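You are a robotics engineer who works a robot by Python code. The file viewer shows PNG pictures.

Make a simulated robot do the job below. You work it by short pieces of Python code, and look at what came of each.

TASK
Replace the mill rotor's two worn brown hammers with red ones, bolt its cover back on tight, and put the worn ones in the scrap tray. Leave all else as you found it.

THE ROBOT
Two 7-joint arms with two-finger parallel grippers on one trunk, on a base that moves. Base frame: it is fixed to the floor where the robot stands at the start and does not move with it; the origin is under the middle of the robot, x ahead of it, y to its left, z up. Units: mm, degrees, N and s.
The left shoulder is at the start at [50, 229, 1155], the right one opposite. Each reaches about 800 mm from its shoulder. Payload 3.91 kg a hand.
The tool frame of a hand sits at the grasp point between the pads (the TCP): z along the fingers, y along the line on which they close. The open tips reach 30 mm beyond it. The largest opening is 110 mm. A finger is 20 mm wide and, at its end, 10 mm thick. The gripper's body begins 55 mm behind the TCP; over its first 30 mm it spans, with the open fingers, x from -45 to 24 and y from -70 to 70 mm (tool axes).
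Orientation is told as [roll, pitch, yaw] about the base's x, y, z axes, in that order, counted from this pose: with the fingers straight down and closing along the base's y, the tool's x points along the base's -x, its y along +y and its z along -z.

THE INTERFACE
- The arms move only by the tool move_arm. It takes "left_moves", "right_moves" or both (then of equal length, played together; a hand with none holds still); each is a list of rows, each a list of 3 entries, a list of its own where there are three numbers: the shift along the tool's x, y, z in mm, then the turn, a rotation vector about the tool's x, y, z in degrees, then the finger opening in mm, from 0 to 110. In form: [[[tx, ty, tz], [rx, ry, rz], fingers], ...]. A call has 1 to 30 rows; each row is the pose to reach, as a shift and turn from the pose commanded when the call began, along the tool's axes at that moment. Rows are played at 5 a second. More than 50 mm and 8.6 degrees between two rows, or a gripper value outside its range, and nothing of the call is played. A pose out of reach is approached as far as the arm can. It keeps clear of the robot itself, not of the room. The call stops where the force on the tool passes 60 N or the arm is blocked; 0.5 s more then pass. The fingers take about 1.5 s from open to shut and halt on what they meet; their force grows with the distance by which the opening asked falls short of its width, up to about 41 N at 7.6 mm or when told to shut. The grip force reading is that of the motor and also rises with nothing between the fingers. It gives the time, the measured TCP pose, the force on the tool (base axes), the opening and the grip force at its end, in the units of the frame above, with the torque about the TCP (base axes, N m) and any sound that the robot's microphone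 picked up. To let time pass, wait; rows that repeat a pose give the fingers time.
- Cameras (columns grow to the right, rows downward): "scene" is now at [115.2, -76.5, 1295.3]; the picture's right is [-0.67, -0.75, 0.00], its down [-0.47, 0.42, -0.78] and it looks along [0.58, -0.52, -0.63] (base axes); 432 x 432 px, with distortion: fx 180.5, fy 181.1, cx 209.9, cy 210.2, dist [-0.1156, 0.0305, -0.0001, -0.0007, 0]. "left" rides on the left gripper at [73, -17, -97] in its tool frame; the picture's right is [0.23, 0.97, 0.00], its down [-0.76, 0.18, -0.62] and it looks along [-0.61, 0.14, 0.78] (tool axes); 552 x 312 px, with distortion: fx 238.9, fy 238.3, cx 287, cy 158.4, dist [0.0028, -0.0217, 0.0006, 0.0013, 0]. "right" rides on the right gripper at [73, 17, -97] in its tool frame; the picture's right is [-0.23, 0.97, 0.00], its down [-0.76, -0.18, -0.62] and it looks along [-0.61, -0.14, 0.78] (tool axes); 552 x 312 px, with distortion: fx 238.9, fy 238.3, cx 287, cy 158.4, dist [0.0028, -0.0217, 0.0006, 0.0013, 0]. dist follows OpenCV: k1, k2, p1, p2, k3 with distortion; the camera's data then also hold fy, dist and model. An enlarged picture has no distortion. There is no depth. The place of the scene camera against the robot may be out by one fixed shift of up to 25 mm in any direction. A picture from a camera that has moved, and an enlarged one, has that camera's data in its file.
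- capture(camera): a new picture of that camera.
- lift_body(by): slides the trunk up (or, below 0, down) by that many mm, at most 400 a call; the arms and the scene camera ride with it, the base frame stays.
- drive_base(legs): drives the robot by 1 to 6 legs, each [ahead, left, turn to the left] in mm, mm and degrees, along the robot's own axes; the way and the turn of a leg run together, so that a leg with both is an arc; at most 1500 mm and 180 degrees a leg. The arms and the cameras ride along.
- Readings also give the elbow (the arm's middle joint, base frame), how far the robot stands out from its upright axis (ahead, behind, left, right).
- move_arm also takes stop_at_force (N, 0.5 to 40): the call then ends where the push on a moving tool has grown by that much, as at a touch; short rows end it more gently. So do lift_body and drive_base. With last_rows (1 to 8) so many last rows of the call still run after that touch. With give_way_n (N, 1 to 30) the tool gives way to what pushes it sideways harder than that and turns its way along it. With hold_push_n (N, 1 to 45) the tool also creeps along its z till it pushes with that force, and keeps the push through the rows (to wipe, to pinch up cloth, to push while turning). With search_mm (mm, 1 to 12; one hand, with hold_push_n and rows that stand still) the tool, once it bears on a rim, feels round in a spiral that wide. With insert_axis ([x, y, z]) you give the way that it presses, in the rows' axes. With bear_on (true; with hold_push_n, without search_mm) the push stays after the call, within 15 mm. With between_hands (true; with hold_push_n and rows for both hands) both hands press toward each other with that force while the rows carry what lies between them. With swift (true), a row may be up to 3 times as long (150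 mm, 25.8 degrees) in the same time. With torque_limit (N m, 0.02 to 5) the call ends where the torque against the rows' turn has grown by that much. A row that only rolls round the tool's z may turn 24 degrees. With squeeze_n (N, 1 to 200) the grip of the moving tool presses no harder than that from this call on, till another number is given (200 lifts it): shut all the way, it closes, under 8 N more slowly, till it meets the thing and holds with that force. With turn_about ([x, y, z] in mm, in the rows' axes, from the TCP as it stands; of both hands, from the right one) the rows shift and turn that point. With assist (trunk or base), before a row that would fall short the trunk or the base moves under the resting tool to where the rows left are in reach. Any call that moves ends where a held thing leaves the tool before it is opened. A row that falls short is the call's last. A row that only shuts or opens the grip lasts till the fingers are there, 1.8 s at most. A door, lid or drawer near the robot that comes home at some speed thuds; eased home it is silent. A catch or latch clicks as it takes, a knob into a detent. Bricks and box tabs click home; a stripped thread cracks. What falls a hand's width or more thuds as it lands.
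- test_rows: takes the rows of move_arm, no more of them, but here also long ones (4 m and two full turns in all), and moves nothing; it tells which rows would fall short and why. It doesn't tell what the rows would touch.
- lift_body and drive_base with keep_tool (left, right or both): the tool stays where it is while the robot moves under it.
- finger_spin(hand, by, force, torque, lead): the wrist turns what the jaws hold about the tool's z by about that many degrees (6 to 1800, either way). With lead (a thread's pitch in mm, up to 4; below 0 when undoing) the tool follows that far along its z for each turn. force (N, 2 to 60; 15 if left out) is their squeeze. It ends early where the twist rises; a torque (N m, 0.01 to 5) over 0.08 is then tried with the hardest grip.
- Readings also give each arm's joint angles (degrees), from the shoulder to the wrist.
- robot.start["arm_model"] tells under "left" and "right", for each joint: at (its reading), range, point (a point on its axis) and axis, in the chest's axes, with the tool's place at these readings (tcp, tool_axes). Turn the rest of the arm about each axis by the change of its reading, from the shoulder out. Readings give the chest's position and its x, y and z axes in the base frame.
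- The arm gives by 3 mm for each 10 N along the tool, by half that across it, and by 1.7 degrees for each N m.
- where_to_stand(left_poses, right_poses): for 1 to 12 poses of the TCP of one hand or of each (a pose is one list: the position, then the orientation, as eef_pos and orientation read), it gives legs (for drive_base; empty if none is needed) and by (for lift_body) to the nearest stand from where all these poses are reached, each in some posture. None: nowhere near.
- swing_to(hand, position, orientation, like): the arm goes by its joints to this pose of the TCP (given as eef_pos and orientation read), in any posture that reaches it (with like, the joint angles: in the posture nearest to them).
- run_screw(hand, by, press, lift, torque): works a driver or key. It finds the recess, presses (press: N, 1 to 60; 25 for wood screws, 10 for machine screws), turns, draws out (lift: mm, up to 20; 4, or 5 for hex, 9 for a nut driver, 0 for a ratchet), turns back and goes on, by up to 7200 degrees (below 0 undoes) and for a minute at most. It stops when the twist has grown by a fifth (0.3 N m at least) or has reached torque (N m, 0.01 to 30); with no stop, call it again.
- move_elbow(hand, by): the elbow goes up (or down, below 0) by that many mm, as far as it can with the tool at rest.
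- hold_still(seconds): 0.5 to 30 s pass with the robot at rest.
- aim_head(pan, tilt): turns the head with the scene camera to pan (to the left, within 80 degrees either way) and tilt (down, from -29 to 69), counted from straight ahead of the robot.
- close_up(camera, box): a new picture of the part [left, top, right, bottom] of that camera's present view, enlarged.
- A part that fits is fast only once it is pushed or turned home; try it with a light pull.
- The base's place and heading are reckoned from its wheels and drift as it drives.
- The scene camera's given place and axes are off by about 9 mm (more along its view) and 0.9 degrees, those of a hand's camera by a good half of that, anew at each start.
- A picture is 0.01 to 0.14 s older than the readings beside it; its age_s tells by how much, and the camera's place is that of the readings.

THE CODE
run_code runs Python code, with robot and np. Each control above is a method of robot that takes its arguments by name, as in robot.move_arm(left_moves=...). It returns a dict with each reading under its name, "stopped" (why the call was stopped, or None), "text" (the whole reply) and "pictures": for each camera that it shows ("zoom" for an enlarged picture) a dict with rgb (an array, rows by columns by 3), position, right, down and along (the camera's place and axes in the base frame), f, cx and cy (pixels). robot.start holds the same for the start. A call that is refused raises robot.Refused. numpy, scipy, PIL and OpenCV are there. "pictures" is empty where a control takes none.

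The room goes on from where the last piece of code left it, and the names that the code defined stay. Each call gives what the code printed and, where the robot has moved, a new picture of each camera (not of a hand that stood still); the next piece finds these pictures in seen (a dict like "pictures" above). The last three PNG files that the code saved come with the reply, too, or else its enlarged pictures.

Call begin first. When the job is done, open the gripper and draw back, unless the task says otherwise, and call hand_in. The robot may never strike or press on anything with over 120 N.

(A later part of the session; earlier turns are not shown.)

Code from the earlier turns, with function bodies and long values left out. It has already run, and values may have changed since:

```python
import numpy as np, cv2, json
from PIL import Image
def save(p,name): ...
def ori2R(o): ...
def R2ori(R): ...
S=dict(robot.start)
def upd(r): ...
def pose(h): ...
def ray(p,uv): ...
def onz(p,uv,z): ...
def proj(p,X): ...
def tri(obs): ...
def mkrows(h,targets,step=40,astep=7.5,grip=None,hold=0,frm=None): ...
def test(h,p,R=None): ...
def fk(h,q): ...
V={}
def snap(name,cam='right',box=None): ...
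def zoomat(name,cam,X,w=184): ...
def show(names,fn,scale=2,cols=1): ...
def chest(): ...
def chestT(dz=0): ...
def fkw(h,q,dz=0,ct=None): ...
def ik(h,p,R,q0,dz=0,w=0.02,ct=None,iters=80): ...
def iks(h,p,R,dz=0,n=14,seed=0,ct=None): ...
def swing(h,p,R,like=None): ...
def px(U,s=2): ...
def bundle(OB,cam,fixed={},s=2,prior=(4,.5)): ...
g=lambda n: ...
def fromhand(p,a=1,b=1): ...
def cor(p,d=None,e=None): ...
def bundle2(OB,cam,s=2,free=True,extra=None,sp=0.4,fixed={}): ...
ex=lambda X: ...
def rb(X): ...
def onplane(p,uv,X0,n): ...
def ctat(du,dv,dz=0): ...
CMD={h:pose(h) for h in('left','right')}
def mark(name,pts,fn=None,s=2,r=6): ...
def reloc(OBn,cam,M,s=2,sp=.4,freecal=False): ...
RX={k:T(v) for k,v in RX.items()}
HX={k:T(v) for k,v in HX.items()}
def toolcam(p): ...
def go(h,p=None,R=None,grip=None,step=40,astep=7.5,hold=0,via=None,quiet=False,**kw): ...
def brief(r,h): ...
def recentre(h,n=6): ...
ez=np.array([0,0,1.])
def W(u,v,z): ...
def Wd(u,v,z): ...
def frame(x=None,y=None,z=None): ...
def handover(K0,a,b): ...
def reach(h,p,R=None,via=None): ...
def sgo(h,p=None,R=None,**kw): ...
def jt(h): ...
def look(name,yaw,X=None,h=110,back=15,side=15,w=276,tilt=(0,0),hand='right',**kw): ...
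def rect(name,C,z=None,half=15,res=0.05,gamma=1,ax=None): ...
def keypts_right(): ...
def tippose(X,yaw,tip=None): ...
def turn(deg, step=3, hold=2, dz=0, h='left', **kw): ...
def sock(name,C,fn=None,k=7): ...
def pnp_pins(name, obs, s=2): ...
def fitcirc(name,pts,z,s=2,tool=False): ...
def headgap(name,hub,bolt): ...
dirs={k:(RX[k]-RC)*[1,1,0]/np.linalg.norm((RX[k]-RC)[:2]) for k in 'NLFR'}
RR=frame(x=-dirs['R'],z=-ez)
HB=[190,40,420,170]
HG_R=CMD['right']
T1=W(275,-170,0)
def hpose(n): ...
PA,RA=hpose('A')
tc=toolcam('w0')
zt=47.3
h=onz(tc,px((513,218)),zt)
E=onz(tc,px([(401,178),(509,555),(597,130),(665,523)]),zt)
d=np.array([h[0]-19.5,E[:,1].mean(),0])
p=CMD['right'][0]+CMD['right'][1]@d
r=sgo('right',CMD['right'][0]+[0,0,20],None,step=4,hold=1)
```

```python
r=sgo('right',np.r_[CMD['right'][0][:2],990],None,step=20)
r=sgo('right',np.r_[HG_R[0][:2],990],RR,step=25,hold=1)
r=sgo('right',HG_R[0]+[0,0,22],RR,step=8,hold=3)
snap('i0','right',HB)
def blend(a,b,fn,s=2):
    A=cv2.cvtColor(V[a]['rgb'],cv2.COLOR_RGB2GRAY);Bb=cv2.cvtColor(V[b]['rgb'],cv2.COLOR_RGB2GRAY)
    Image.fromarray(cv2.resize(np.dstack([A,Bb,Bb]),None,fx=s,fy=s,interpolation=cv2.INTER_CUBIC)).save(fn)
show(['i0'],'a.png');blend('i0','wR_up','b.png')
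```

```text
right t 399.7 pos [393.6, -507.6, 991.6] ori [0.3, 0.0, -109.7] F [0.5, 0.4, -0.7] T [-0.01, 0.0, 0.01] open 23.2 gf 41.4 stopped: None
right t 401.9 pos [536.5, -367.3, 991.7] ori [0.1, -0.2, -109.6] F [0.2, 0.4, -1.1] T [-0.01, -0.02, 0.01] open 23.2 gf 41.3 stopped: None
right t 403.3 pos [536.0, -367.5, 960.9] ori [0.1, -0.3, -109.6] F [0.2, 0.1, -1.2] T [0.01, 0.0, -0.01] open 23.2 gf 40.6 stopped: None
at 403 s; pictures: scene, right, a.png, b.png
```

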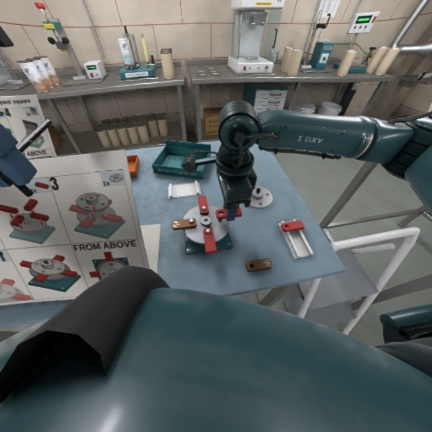

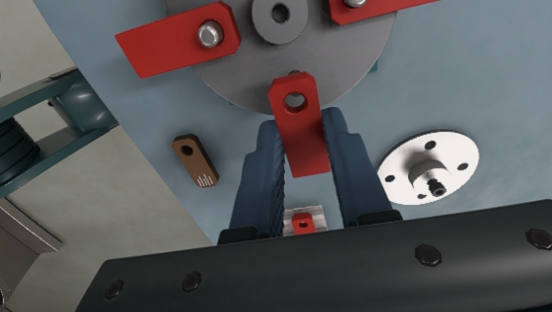

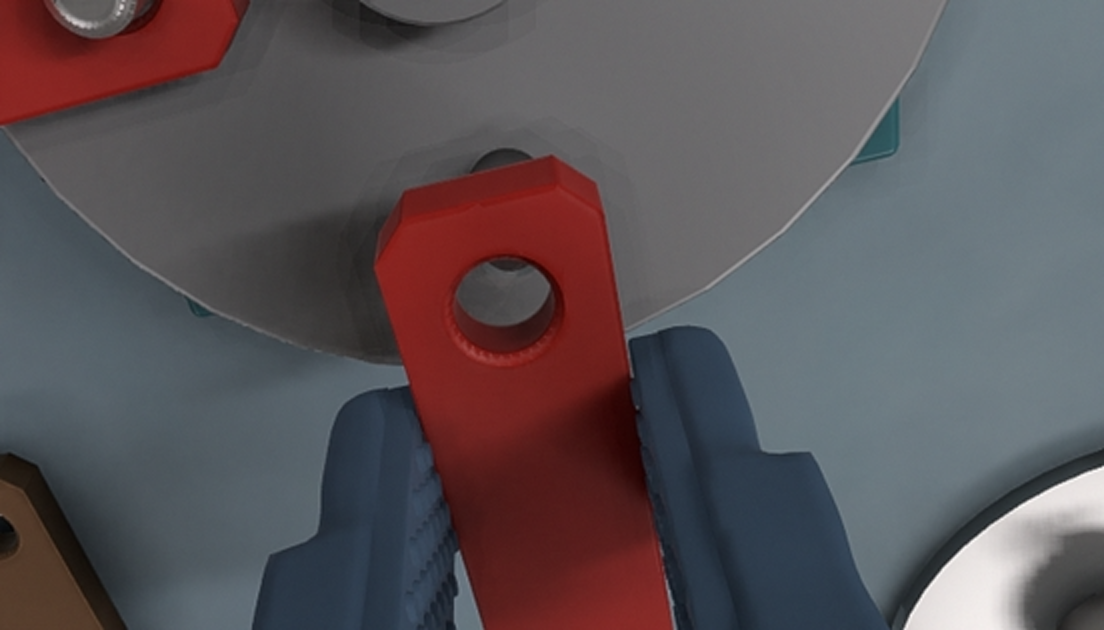

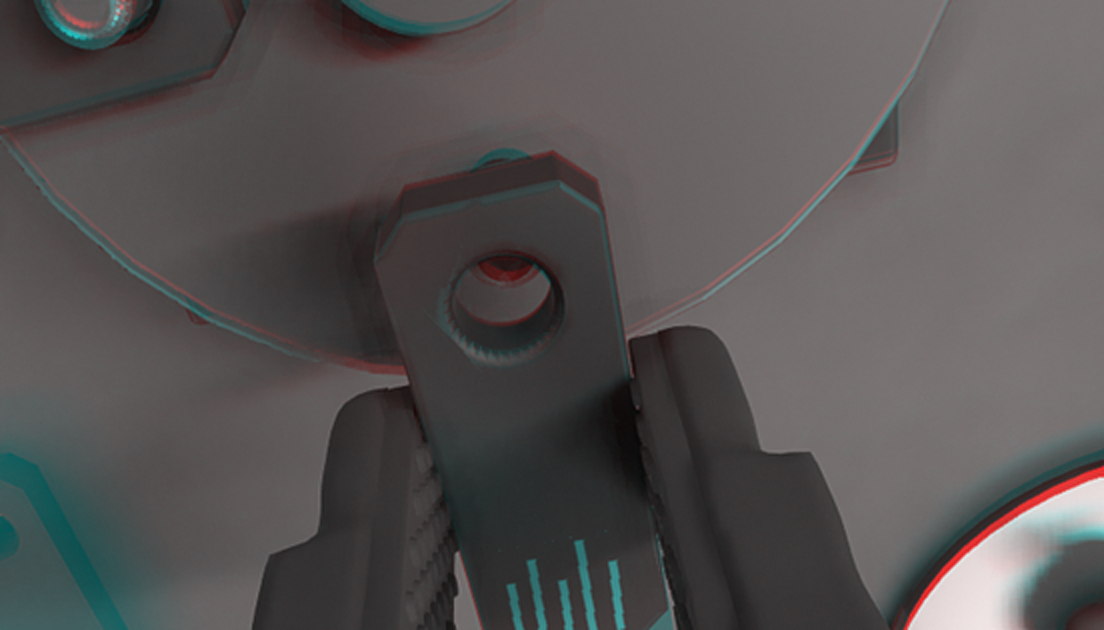

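```python
p=CMD['right'][0]+CMD['right'][1]@[1.3,0.2,0]
r=sgo('right',p-[0,0,3],None,step=1.5,hold=2)
snap('i1','right',HB)
r=sgo('right',np.r_[p[:2],934],None,step=0.9,stop_at_force=8,give_way_n=1.5)
snap('i2','right',HB);show(['i1'],'a.png');show(['i2'],'b.png');blend('i2','wR_seated','c.png')
```

```text
right t 404.4 pos [536.5, -365.8, 957.5] ori [0.1, -0.3, -109.6] F [-0.4, -0.7, -0.1] T [-0.01, 0.02, -0.01] open 23.2 gf 40.3 stopped: None
right t 409.8 pos [536.6, -367.6, 937.4] ori [0.2, -0.1, -109.6] F [-1.6, -1.7, 5.3] T [0.02, 0.01, 0.0] open 23.2 gf 41.2 stopped: None
at 410 s; pictures: scene, right, a.png, b.png, c.png
```

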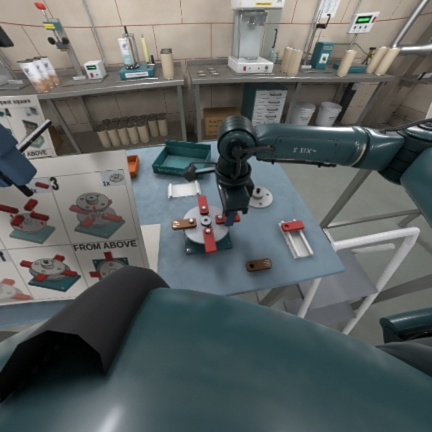

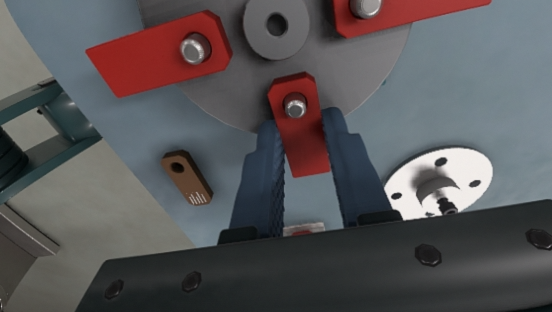

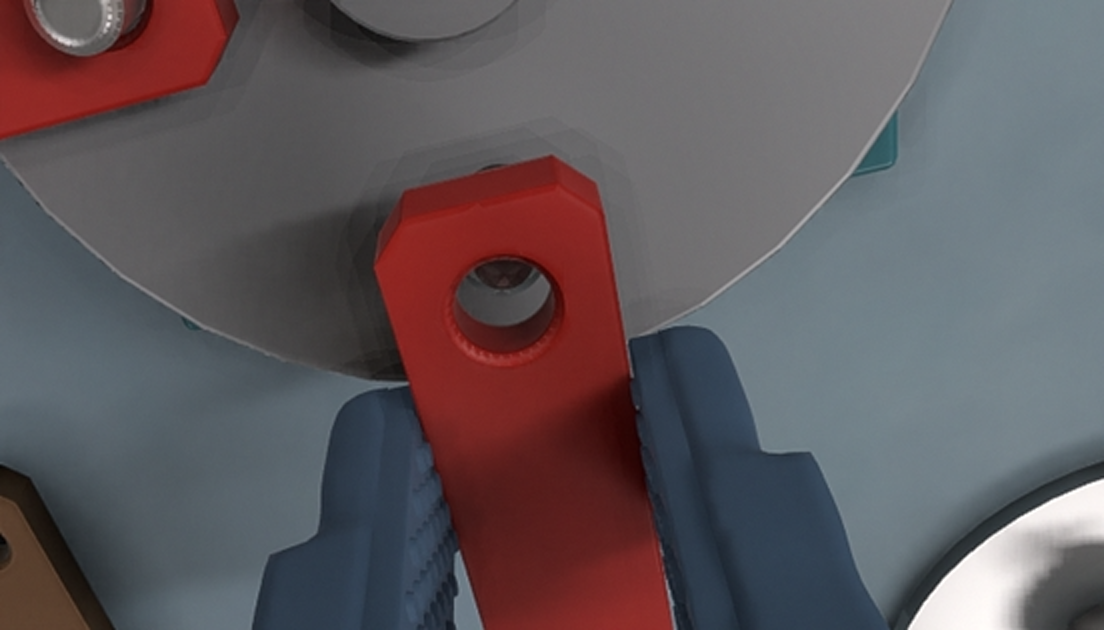

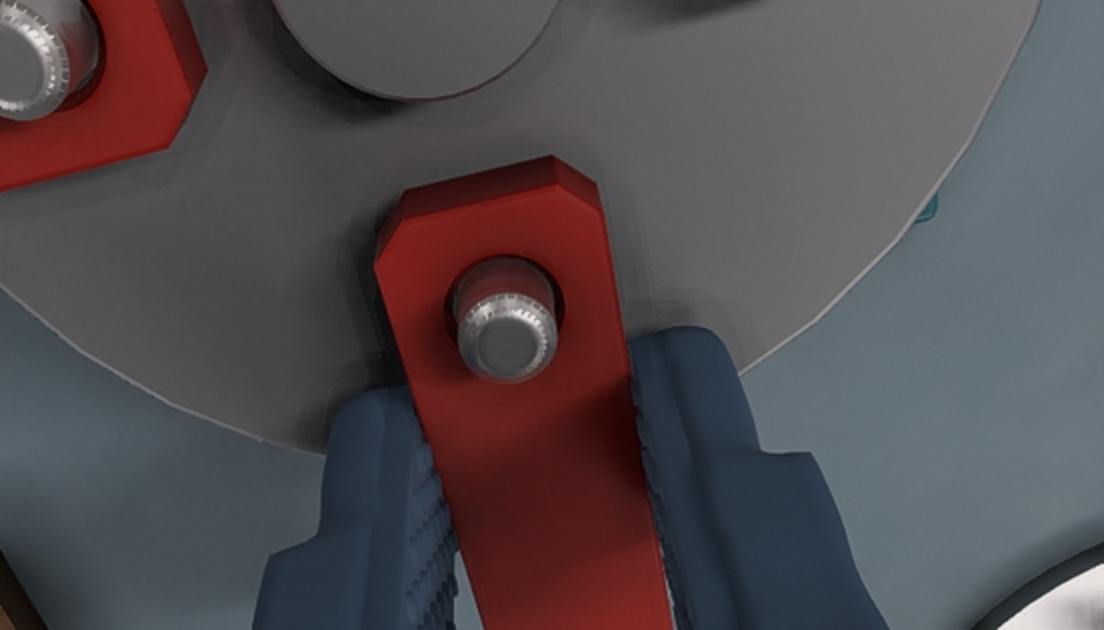

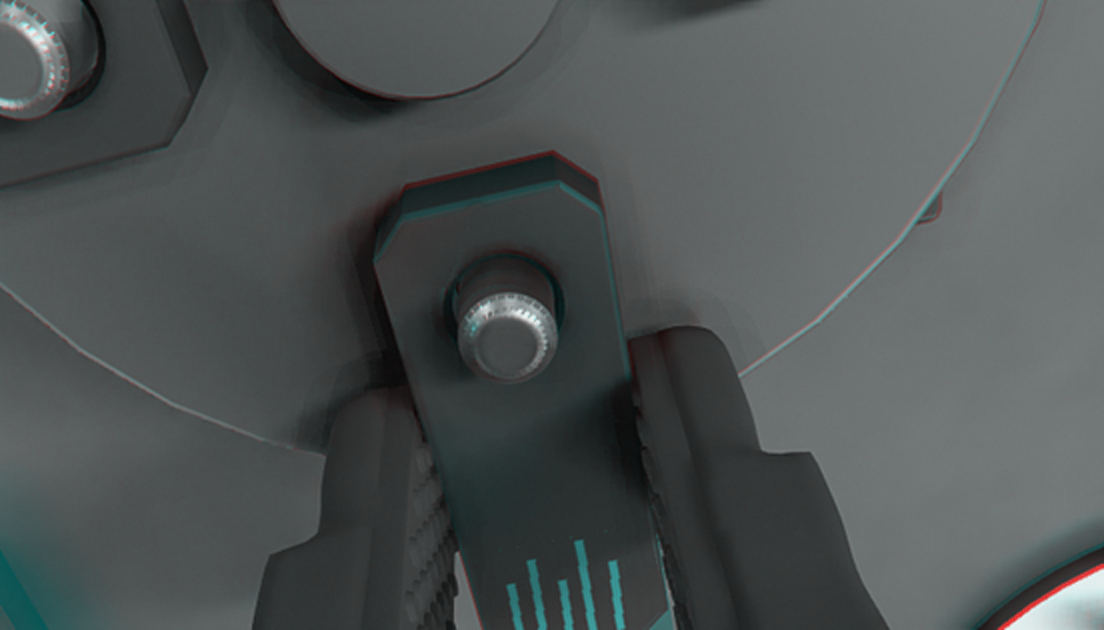

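```python
r=sgo('right',CMD['right'][0]+[0,0,0.2],None)
r=go('right',grip=36,hold=2)
r=sgo('right',CMD['right'][0]+[0,0,30],None,step=6)
r=sgo('right',W(420,-260,1100),ori2R([0,0,-19]),via=[(CMD['right'][0]+[0,0,60],None)],hold=1);jt('right')
s=iks('right',W(420,-260,1100),ori2R([0,0,20]),n=12)
for o in s: print(o[0].round(0),o[1])
q=np.array(S['right_joint angles']);ql=q.copy();ql[4]+=180;ql[5]*=-1;ql[6]+=180-39;print(ql)
try: r=swing('right',W(420,-260,1100),ori2R([0,0,20]),like=ql)
except robot.Refused as e: print(e)
```

```text
right t 410.1 pos [536.6, -367.6, 937.4] ori [0.2, -0.1, -109.6] F [-1.5, -1.1, 6.1] T [0.07, -0.05, 0.0] open 23.2 gf 40.9 stopped: None
right t 411.5 pos [536.6, -367.6, 937.4] ori [0.1, -0.2, -109.6] F [-0.5, -0.8, 0.3] T [0.03, 0.04, 0.01] open 36.3 gf 0.1 stopped: None
right t 413.0 pos [536.6, -369.3, 965.4] ori [0.1, -0.2, -109.6] F [0.4, -0.2, -0.6] T [0.04, -0.01, -0.02] open 36.3 gf 0.1 stopped: None
right t 416.4 pos [518.1, -514.6, 1096.2] ori [0.0, 0.4, -18.9] F [-0.1, 0.2, 0.2] T [0.0, 0.02, 0.01] open 36.3 gf 0.0 stopped: None
right joints [100.5, 56.3, -79.7, 107.2, -78.1, 106.5, -126.9] elbow [ 237. -475. 1200.] chest z 1161.1
[116.  56. -99. 107. 108. -98.  12.] 16.928690607010935
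[ 114.   57.  -96.  107.  -73.   99. -168.] 4.375767884409896
[ 100.5   56.3  -79.7  107.2  101.9 -106.5   14.1]
right t 422.0 pos [517.9, -514.2, 1099.2] ori [-0.1, 0.3, 20.1] F [0.1, -0.1, 0.4] T [0.0, -0.01, 0.01] open 36.3 gf 0.1 stopped: None
[97.1, 56.2, -76.1, 107.8, 100.2, -107.5, 14.7] [270.7, -661.6, 1197.2]
at 422 s; pictures: scene, right
```

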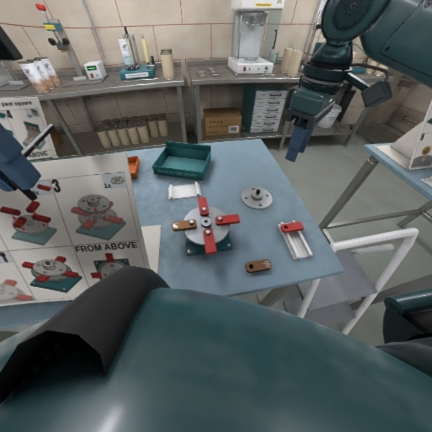

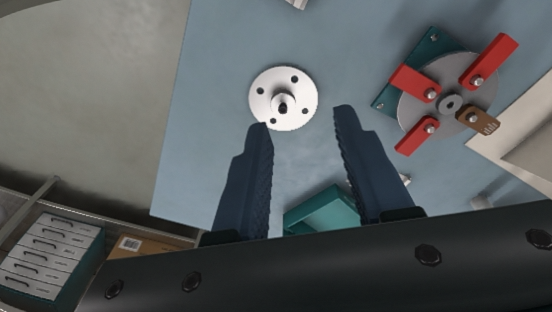

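```python
RL=frame(x=-dirs['L'],z=-ez);PL=RX['L']+dirs['L']*20
r=sgo('right',W(400,-150,1020),RL,hold=1);jt('right')
r=sgo('right',np.r_[(PL-dirs['L']*30)[:2],975],RL,step=25,hold=2);jt('right')
snap('sc','scene',[110,70,290,250]);show(['sc'],'a.png')
snap('lc','left');show(['lc'],'b.png')
```

```text
right t 423.9 pos [534.3, -402.7, 1019.2] ori [-0.4, -0.3, 70.5] F [0.0, 0.2, -0.1] T [0.0, 0.02, 0.0] open 36.3 gf 0.3 stopped: None
right joints [86.8, 42.6, -79.3, 115.2, 91.3, -98.4, -17.0] elbow [ 291. -428. 1168.] chest z 1174.9
right t 425.7 pos [566.5, -290.5, 976.9] ori [-0.3, -0.1, 70.3] F [0.1, -0.2, -0.2] T [0.02, 0.0, -0.01] open 36.3 gf 0.1 stopped: None
right joints [82.9, 21.9, -83.5, 106.9, 84.5, -95.3, -4.9] elbow [ 341. -326. 1139.] chest z 1174.9
at 426 s; pictures: scene, right, a.png, b.png
```

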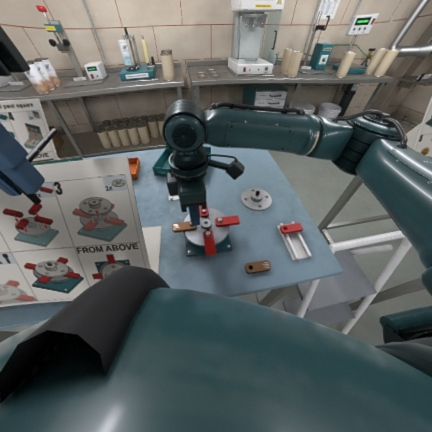

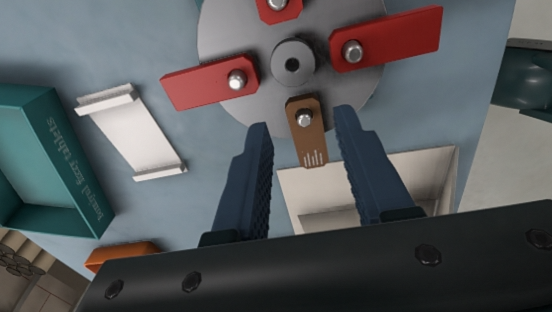

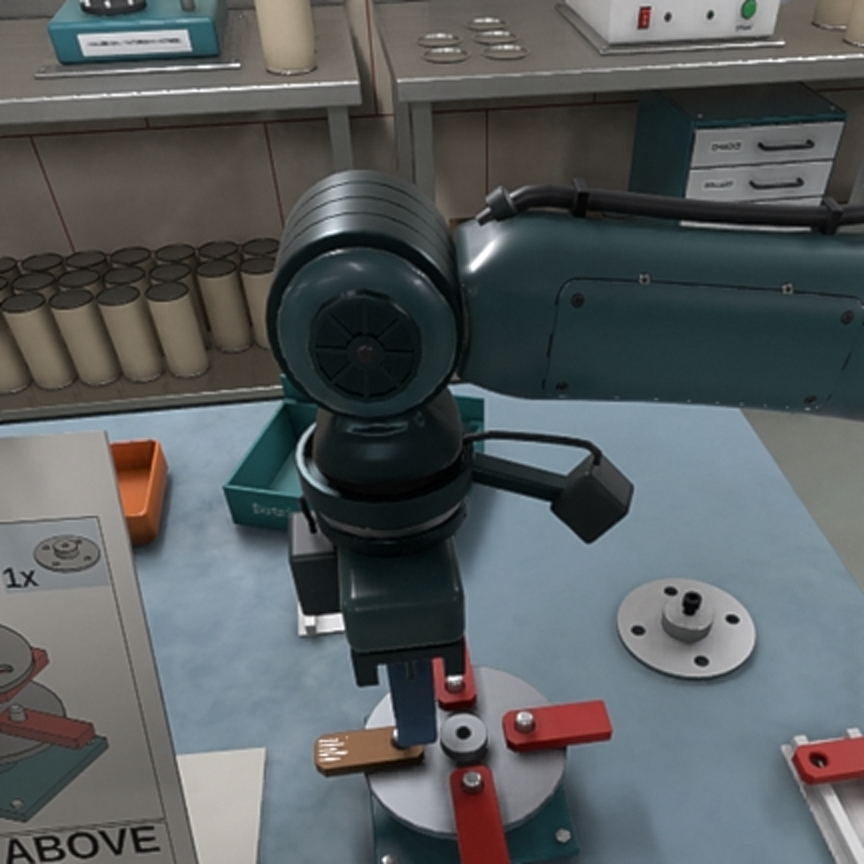

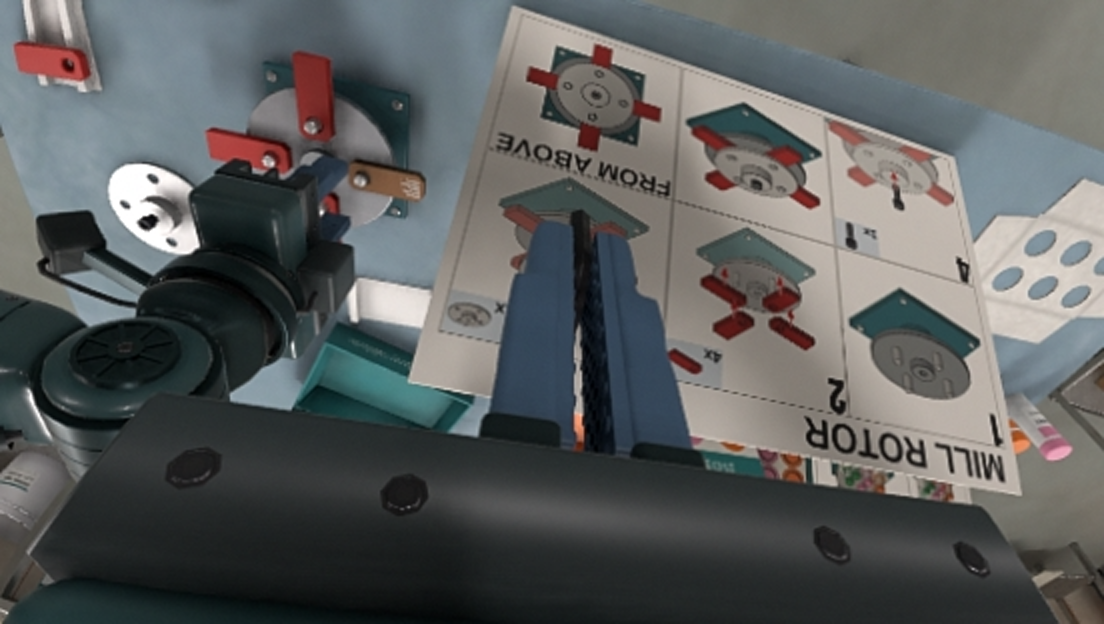

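```python
r=sgo('right',np.r_[PL[:2],975],RL,step=10,hold=1);recentre('right',3)
r=sgo('right',np.r_[PL[:2],960],RL,step=10,hold=2)
snap('w0','right',HB);mark('w0',[RX[k] for k in 'NLFR'],'a.png')
r=sgo('right',np.r_[PL[:2],943],RL,step=5)
r=sgo('right',np.r_[PL[:2],929],RL,step=1,stop_at_force=3)
print('disc top',CMD['right'][0][2]-30)
r=sgo('right',CMD['right'][0]+[0,0,1.5],RL,hold=1)
snap('w1','right',HB);mark('w1',[RX[k] for k in 'NLFR'],'b.png');
```

```text
right t 426.7 pos [575.2, -262.2, 976.8] ori [-0.3, 0.0, 70.3] F [0.2, -0.3, 0.1] T [0.0, 0.03, -0.02] open 36.3 gf 0.0 stopped: None
offset right [ 0.96 -0.07  0.97  0.01 -0.36 -0.14] from 3 sd [0.82 0.9  1.25 0.1  0.08 0.09]
right t 427.5 pos [575.2, -260.8, 959.5] ori [0.2, -0.4, 70.2] F [-0.7, 0.2, 0.2] T [-0.02, 0.02, 0.01] open 36.3 gf 0.0 stopped: None
right t 428.8 pos [575.0, -260.7, 943.2] ori [0.2, -0.4, 70.2] F [0.1, -0.2, 0.0] T [-0.01, -0.02, 0.01] open 36.3 gf 0.1 stopped: None
right t 431.4 pos [574.4, -262.0, 936.2] ori [0.1, -0.4, 70.2] F [0.2, -0.6, 1.0] T [-0.02, -0.04, -0.03] open 36.3 gf 0.1 stopped: touch
disc top 906.2
right t 432.0 pos [573.8, -260.8, 937.3] ori [0.2, -0.4, 70.2] F [0.0, 0.8, 0.2] T [-0.03, 0.03, 0.01] open 36.3 gf 0.1 stopped: None
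at 432 s; pictures: scene, right, a.png, b.png
```

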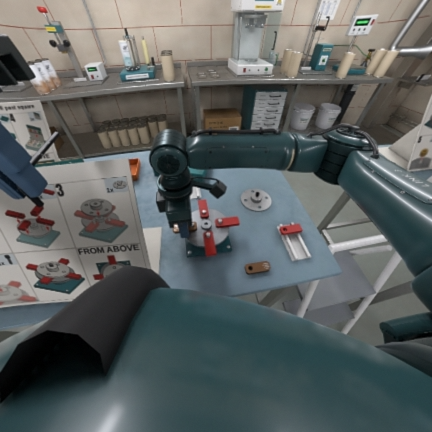

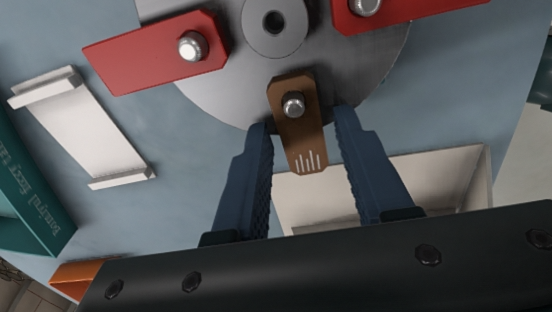

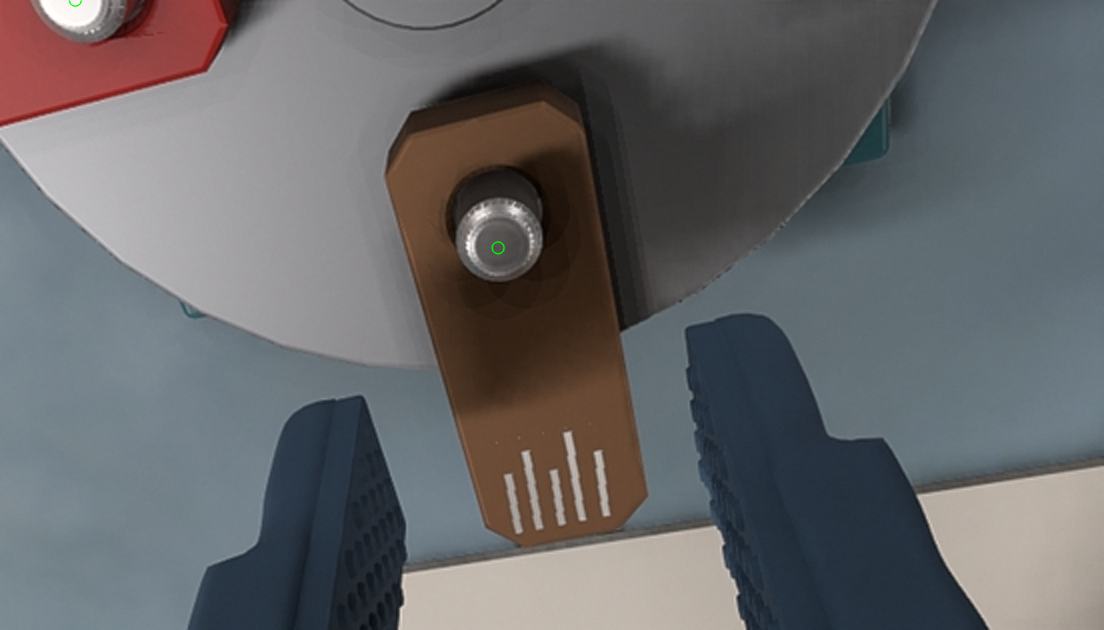

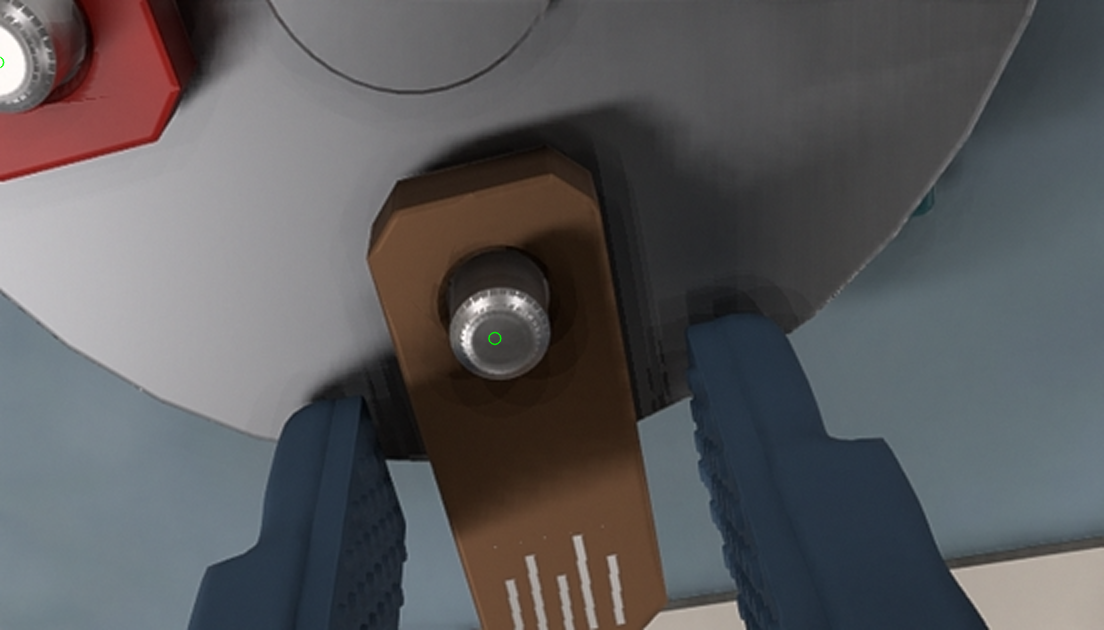

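```python
r=sgo('right',CMD['right'][0]+CMD['right'][1]@[0.3,-0.7,0],RL,hold=1)
r=go('right',grip=0,hold=2,squeeze_n=200)
HG_L=CMD['right']
snap('wL_seated','right',HB)
r=sgo('right',HG_L[0]+[0,0,22],None,step=1,stop_at_force=15,give_way_n=2,hold=2)
snap('wL_up','right',HB);show(['wL_seated'],'a.png');show(['wL_up'],'b.png')
assert not r['stopped']
r=sgo('right',np.r_[HG_L[0][:2],985],RL,step=10)
T2=W(340,-200,0)
r=sgo('right',np.r_[T2[:2],985],RL,step=25)
r=sgo('right',np.r_[T2[:2],985],ori2R([0,0,-20]))
r=sgo('right',np.r_[T2[:2],985],RR);jt('right')
r=sgo('right',np.r_[T2[:2],905],RR,step=20,hold=1)
r=sgo('right',np.r_[T2[:2],884],RR,step=1.2,stop_at_force=3)
WP2=CMD['right'];snap('wL_tab','right',HB);show(['wL_tab'],'c.png')
```

```text
right t 432.4 pos [575.0, -262.1, 936.6] ori [0.2, -0.4, 70.2] F [0.2, 0.9, 0.0] T [0.02, 0.01, 0.02] open 36.3 gf 0.1 stopped: None
right t 433.6 pos [575.0, -262.1, 936.7] ori [0.2, -0.4, 70.2] F [-0.2, -0.6, -0.3] T [0.06, 0.0, 0.0] open 23.2 gf 40.8 stopped: None
right t 438.6 pos [574.7, -261.4, 959.0] ori [0.2, -0.4, 70.2] F [-0.6, 0.1, -1.1] T [0.01, 0.01, -0.01] open 23.2 gf 40.8 stopped: None
right t 439.6 pos [574.7, -262.3, 985.6] ori [0.1, 0.2, 70.8] F [-0.4, 0.6, -0.8] T [-0.03, 0.0, 0.0] open 23.2 gf 40.9 stopped: None
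right t 441.9 pos [462.9, -431.6, 984.8] ori [0.3, 0.1, 70.9] F [0.1, 0.1, -0.3] T [0.01, 0.04, -0.01] open 23.2 gf 41.1 stopped: None
right t 445.0 pos [461.6, -432.9, 985.9] ori [-0.4, 0.0, -19.7] F [0.7, 0.3, -0.3] T [0.01, 0.0, 0.01] open 23.2 gf 40.9 stopped: None
right t 447.8 pos [461.7, -433.0, 985.9] ori [0.0, -0.1, -109.2] F [0.2, 0.5, -0.5] T [0.01, -0.01, 0.01] open 23.2 gf 41.2 stopped: None
right joints [76.9, 56.4, -76.5, 130.0, 86.0, -96.7, 162.7] elbow [ 230. -475. 1147.] chest z 1181.6
right t 449.0 pos [462.5, -432.9, 907.0] ori [0.0, -0.2, -109.0] F [-0.5, -0.6, -1.4] T [0.0, -0.01, -0.01] open 23.2 gf 41.2 stopped: None
right t 452.6 pos [463.0, -434.4, 891.6] ori [0.0, -0.2, -109.0] F [-0.4, -0.7, 0.0] T [-0.07, -0.01, 0.01] open 23.2 gf 41.0 stopped: touch
at 453 s; pictures: scene, right, a.png, b.png, c.png
```

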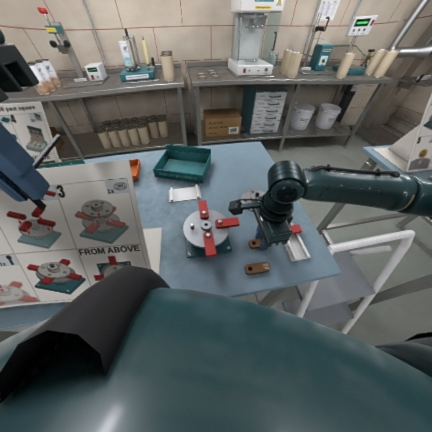

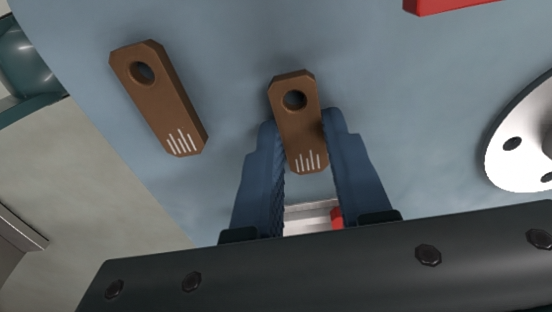

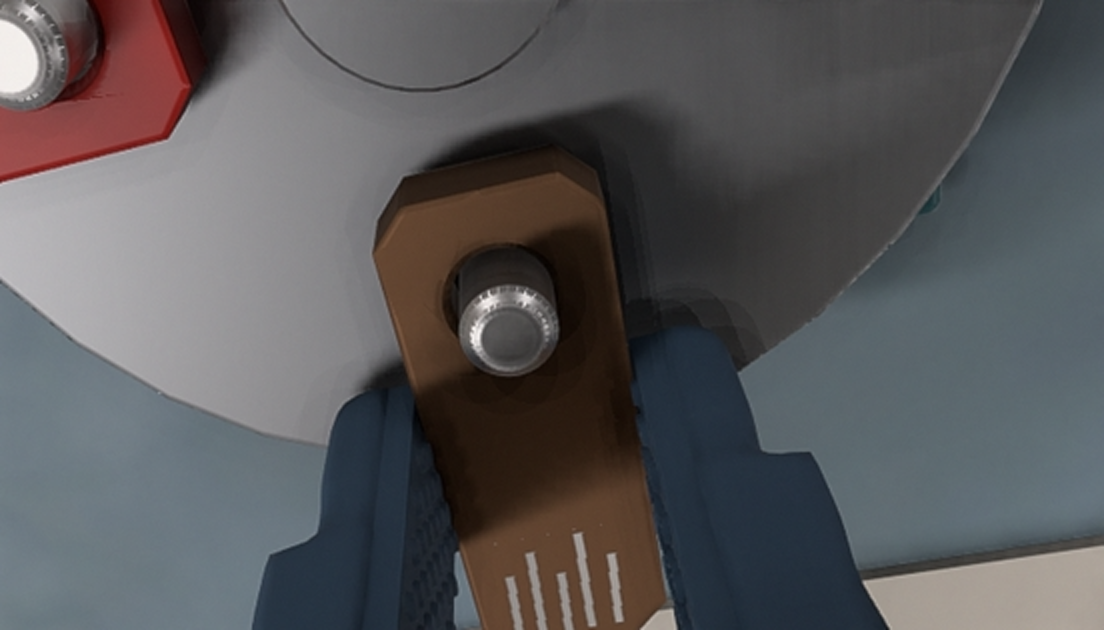

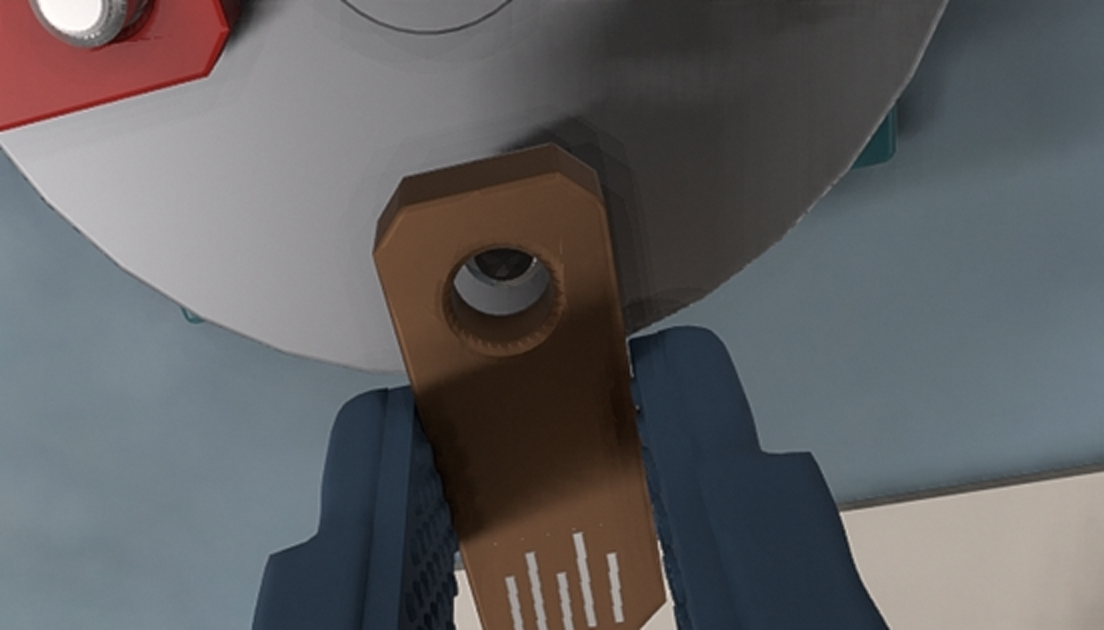

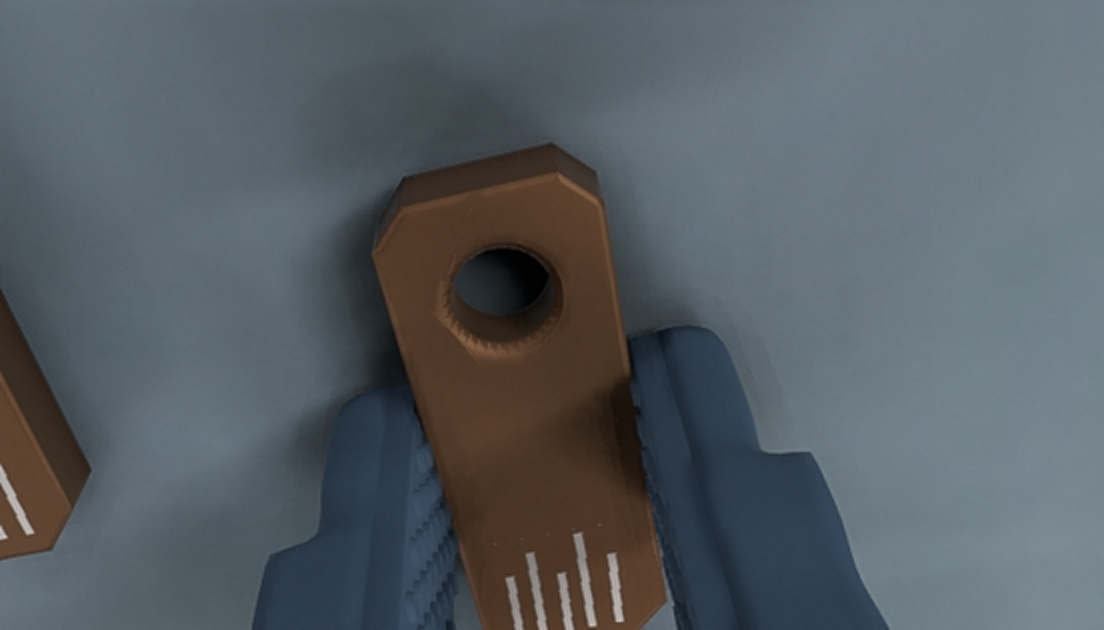

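```python
r=go('right',grip=36,hold=2)
r=sgo('right',CMD['right'][0]+[0,0,55],None,step=15)
PB,RB=hpose('B')
r=sgo('right',np.r_[PB[:2],945],RB,step=25,hold=1);jt('right')
recentre('right',4)
r=sgo('right',np.r_[PB[:2],926],RB,step=10,hold=2)
snap('w0','right',HB);mark('w0',[HX['Bh'],HX['Bn'],HX['Bf']],'a.png');
```

```text
right t 453.6 pos [463.4, -433.9, 891.6] ori [0.0, -0.2, -109.5] F [-0.2, -0.5, -0.1] T [0.01, 0.01, 0.01] open 36.7 gf 0.1 stopped: None
right t 454.9 pos [462.6, -432.5, 944.3] ori [0.0, -0.2, -109.5] F [-0.6, -0.4, 0.0] T [0.02, -0.02, -0.03] open 36.7 gf 0.1 stopped: None
right t 456.2 pos [452.3, -529.2, 945.0] ori [0.0, -0.1, -109.5] F [0.3, 0.3, 0.1] T [0.04, 0.02, -0.03] open 36.7 gf 0.0 stopped: None
right joints [68.7, 71.1, -75.4, 123.7, 81.2, -89.2, 142.1] elbow [ 161. -516. 1143.] chest z 1181.6
offset right [ 1.87 -1.28 -0.08 -0.16  0.06  0.35] from 4 sd [0.69 0.53 1.52 0.04 0.01 0.21]
right t 457.0 pos [449.3, -526.6, 927.0] ori [-0.1, -0.2, -110.0] F [-0.3, 0.1, 0.2] T [-0.02, -0.02, -0.01] open 36.7 gf 0.1 stopped: None
at 457 s; pictures: scene, right, a.png
```

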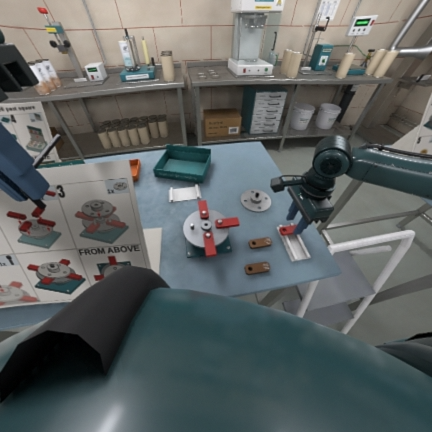

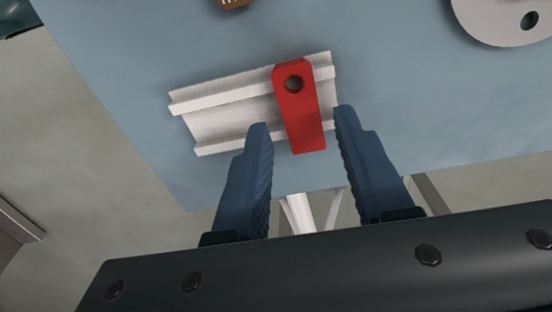

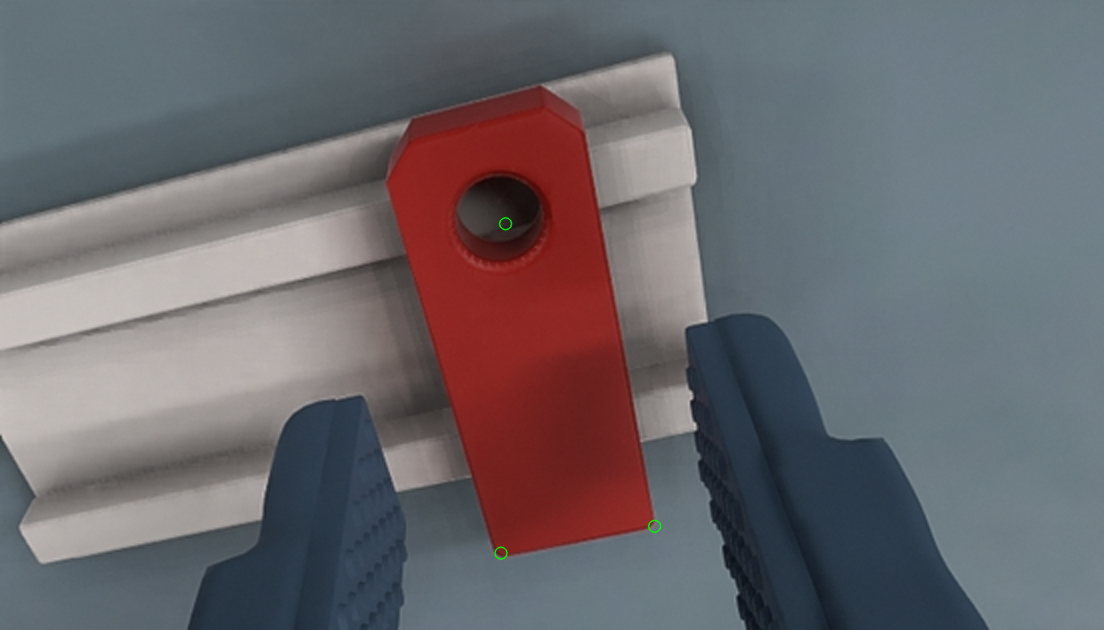

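```python
tc=toolcam('w0');h=onz(tc,px((499,221)),47.3);print(h)
p=CMD['right'][0]+CMD['right'][1]@np.array([h[0]-20.0,h[1],0])
r=sgo('right',np.r_[p[:2],912],RB,step=5)
r=sgo('right',np.r_[p[:2],903],RB,step=1.5,stop_at_force=3,hold=1)
r=go('right',grip=0,hold=2)
r=sgo('right',CMD['right'][0]+[0,0,20],None,step=4,hold=1)
snap('rB','right',HB);show(['rB'],'a.png')
r=sgo('right',np.r_[CMD['right'][0][:2],985],None,step=20)
r=sgo('right',W(360,-220,985),ori2R([0,0,-20]))
r=sgo('right',W(380,-160,985),RL)
r=sgo('right',np.r_[HG_L[0][:2],985],RL,step=20,hold=1)
r=sgo('right',HG_L[0]+[0,0,22],RL,step=8,hold=3)
snap('i0','right',HB);show(['i0'],'b.png');blend('i0','wL_up','c.png')
```

```text
[20.1   0.05 47.3 ]
right t 458.0 pos [448.7, -528.2, 912.0] ori [0.0, -0.2, -110.0] F [0.1, 0.0, 0.1] T [-0.02, -0.01, -0.03] open 36.7 gf 0.1 stopped: None
right t 459.8 pos [449.7, -527.0, 903.7] ori [0.0, -0.2, -110.0] F [0.2, 1.7, 1.1] T [-0.01, 0.02, -0.02] open 36.7 gf 0.0 stopped: None
right t 461.0 pos [449.7, -527.1, 903.7] ori [-0.1, -0.3, -110.0] F [-0.4, 0.2, 0.2] T [-0.05, 0.0, 0.01] open 23.7 gf 40.8 stopped: None
right t 462.4 pos [450.7, -527.8, 923.0] ori [-0.1, -0.2, -110.0] F [0.0, -0.5, -1.4] T [0.02, 0.05, 0.01] open 23.7 gf 40.6 stopped: None
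right t 463.5 pos [448.7, -527.6, 985.5] ori [0.0, -0.2, -110.0] F [0.1, -0.8, -0.6] T [-0.02, -0.01, 0.01] open 23.7 gf 40.8 stopped: None
right t 466.4 pos [474.4, -457.4, 985.6] ori [-0.3, 0.1, -20.1] F [-0.1, -0.5, -0.7] T [-0.01, -0.02, -0.02] open 23.7 gf 40.4 stopped: None
right t 469.4 pos [513.8, -406.6, 984.5] ori [-0.2, 0.1, 70.5] F [-0.3, 0.1, -1.2] T [0.0, -0.02, 0.04] open 23.7 gf 41.5 stopped: None
right t 471.6 pos [575.5, -261.5, 984.7] ori [-0.1, 0.0, 70.3] F [0.2, -0.5, -1.5] T [0.01, -0.02, 0.0] open 23.7 gf 41.1 stopped: None
right t 473.0 pos [575.1, -261.5, 959.5] ori [-0.1, 0.0, 70.3] F [0.5, 0.0, -0.5] T [0.0, -0.03, 0.01] open 23.7 gf 40.8 stopped: None
at 473 s; pictures: scene, right, a.png, b.png, c.png
```

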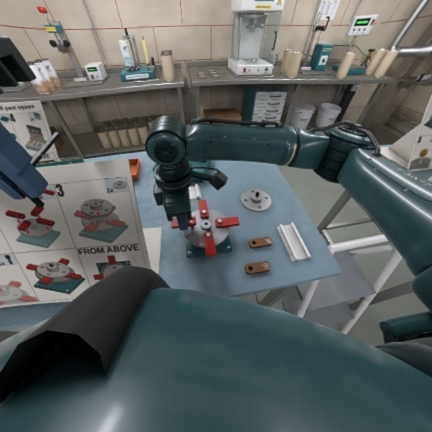

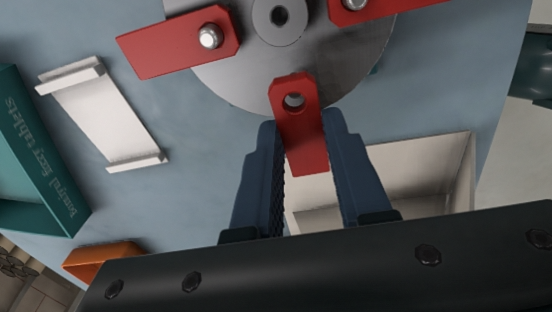

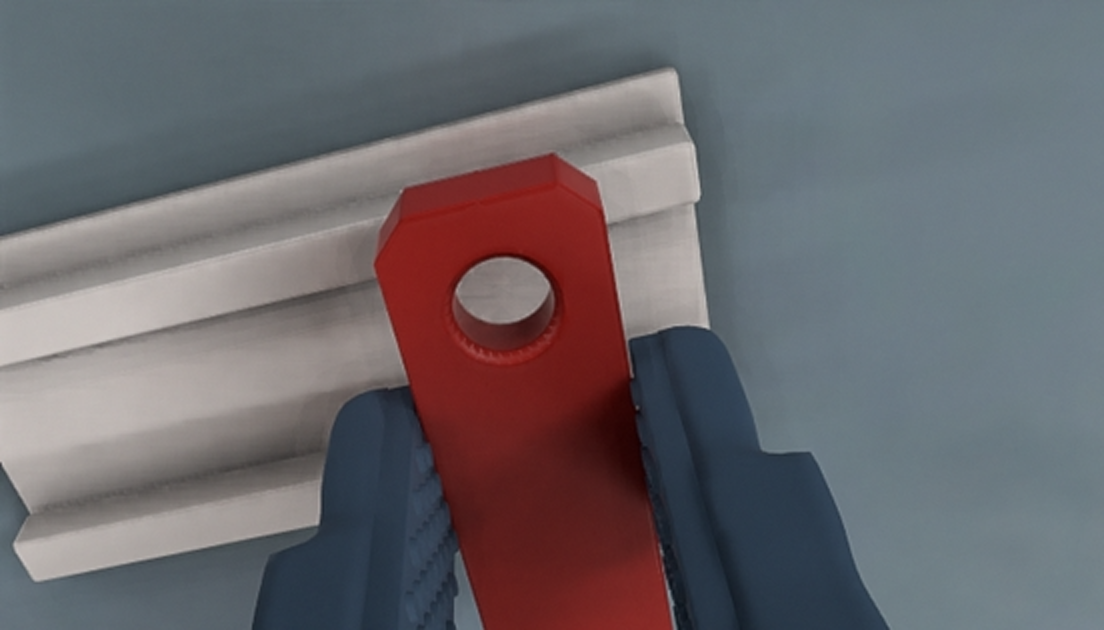

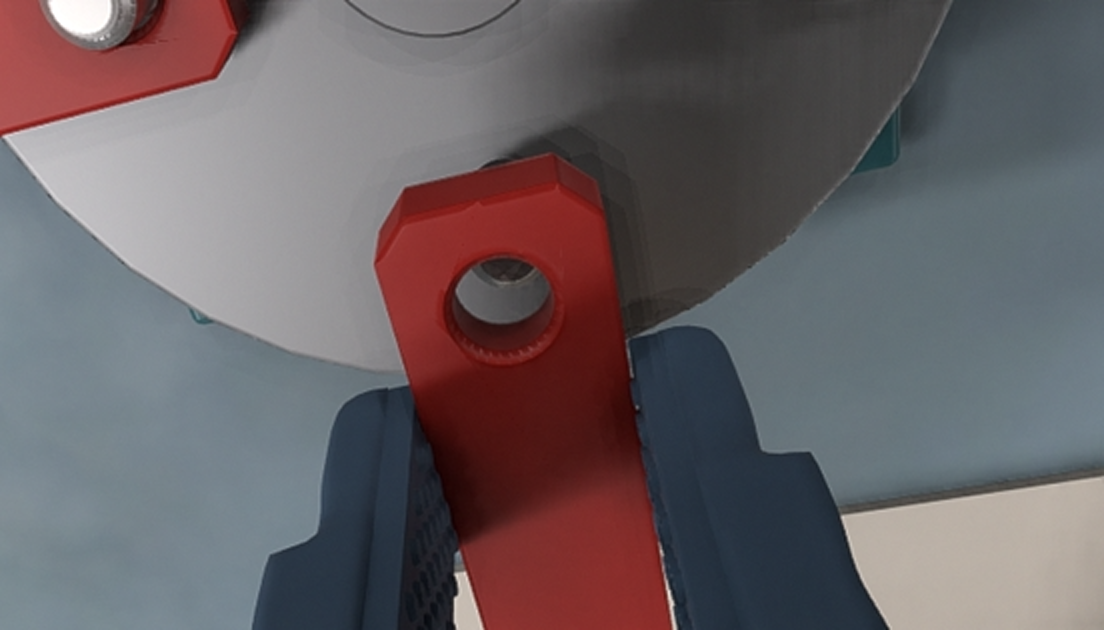

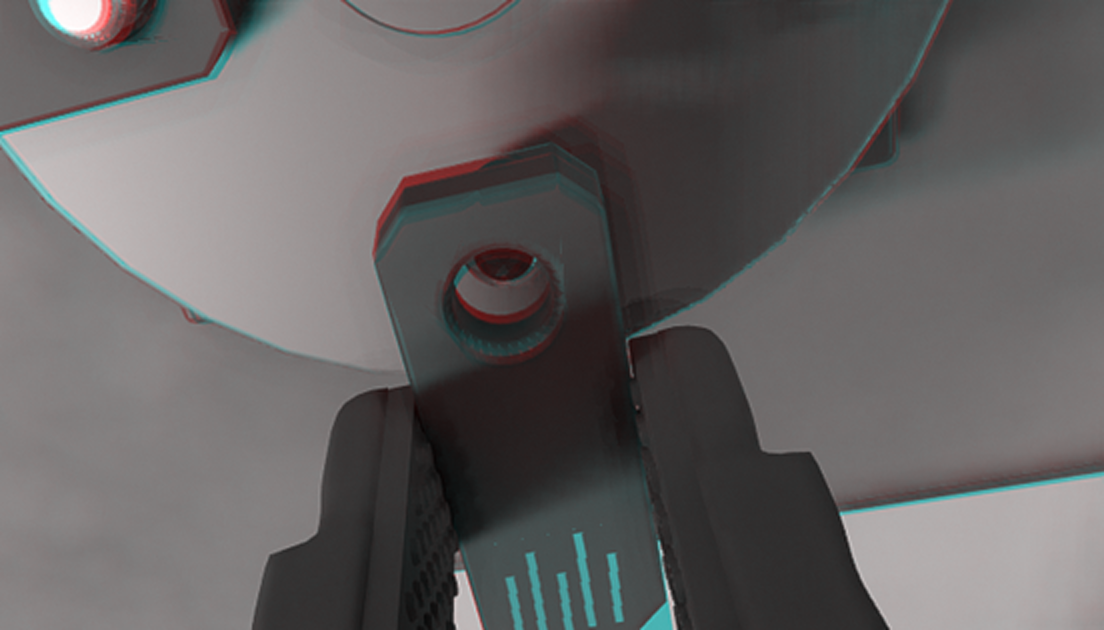

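```python
p=CMD['right'][0]+CMD['right'][1]@[0.4,0.5,0]
r=sgo('right',p-[0,0,3],None,step=1.5,hold=2)
r=sgo('right',np.r_[p[:2],934],None,step=0.9,stop_at_force=8,give_way_n=1.5)
snap('i2','right',HB);show(['i2'],'a.png');blend('i2','wL_seated','b.png')
```

```text
right t 474.1 pos [574.4, -261.5, 956.2] ori [-0.1, 0.0, 70.3] F [-0.4, 0.1, -1.3] T [-0.02, 0.0, 0.0] open 23.7 gf 40.6 stopped: None
right t 480.0 pos [575.3, -261.7, 937.4] ori [-0.1, 0.0, 70.3] F [-0.6, 0.2, 0.2] T [0.02, 0.01, 0.0] open 23.7 gf 40.7 stopped: touch
at 480 s; pictures: scene, right, a.png, b.png
```

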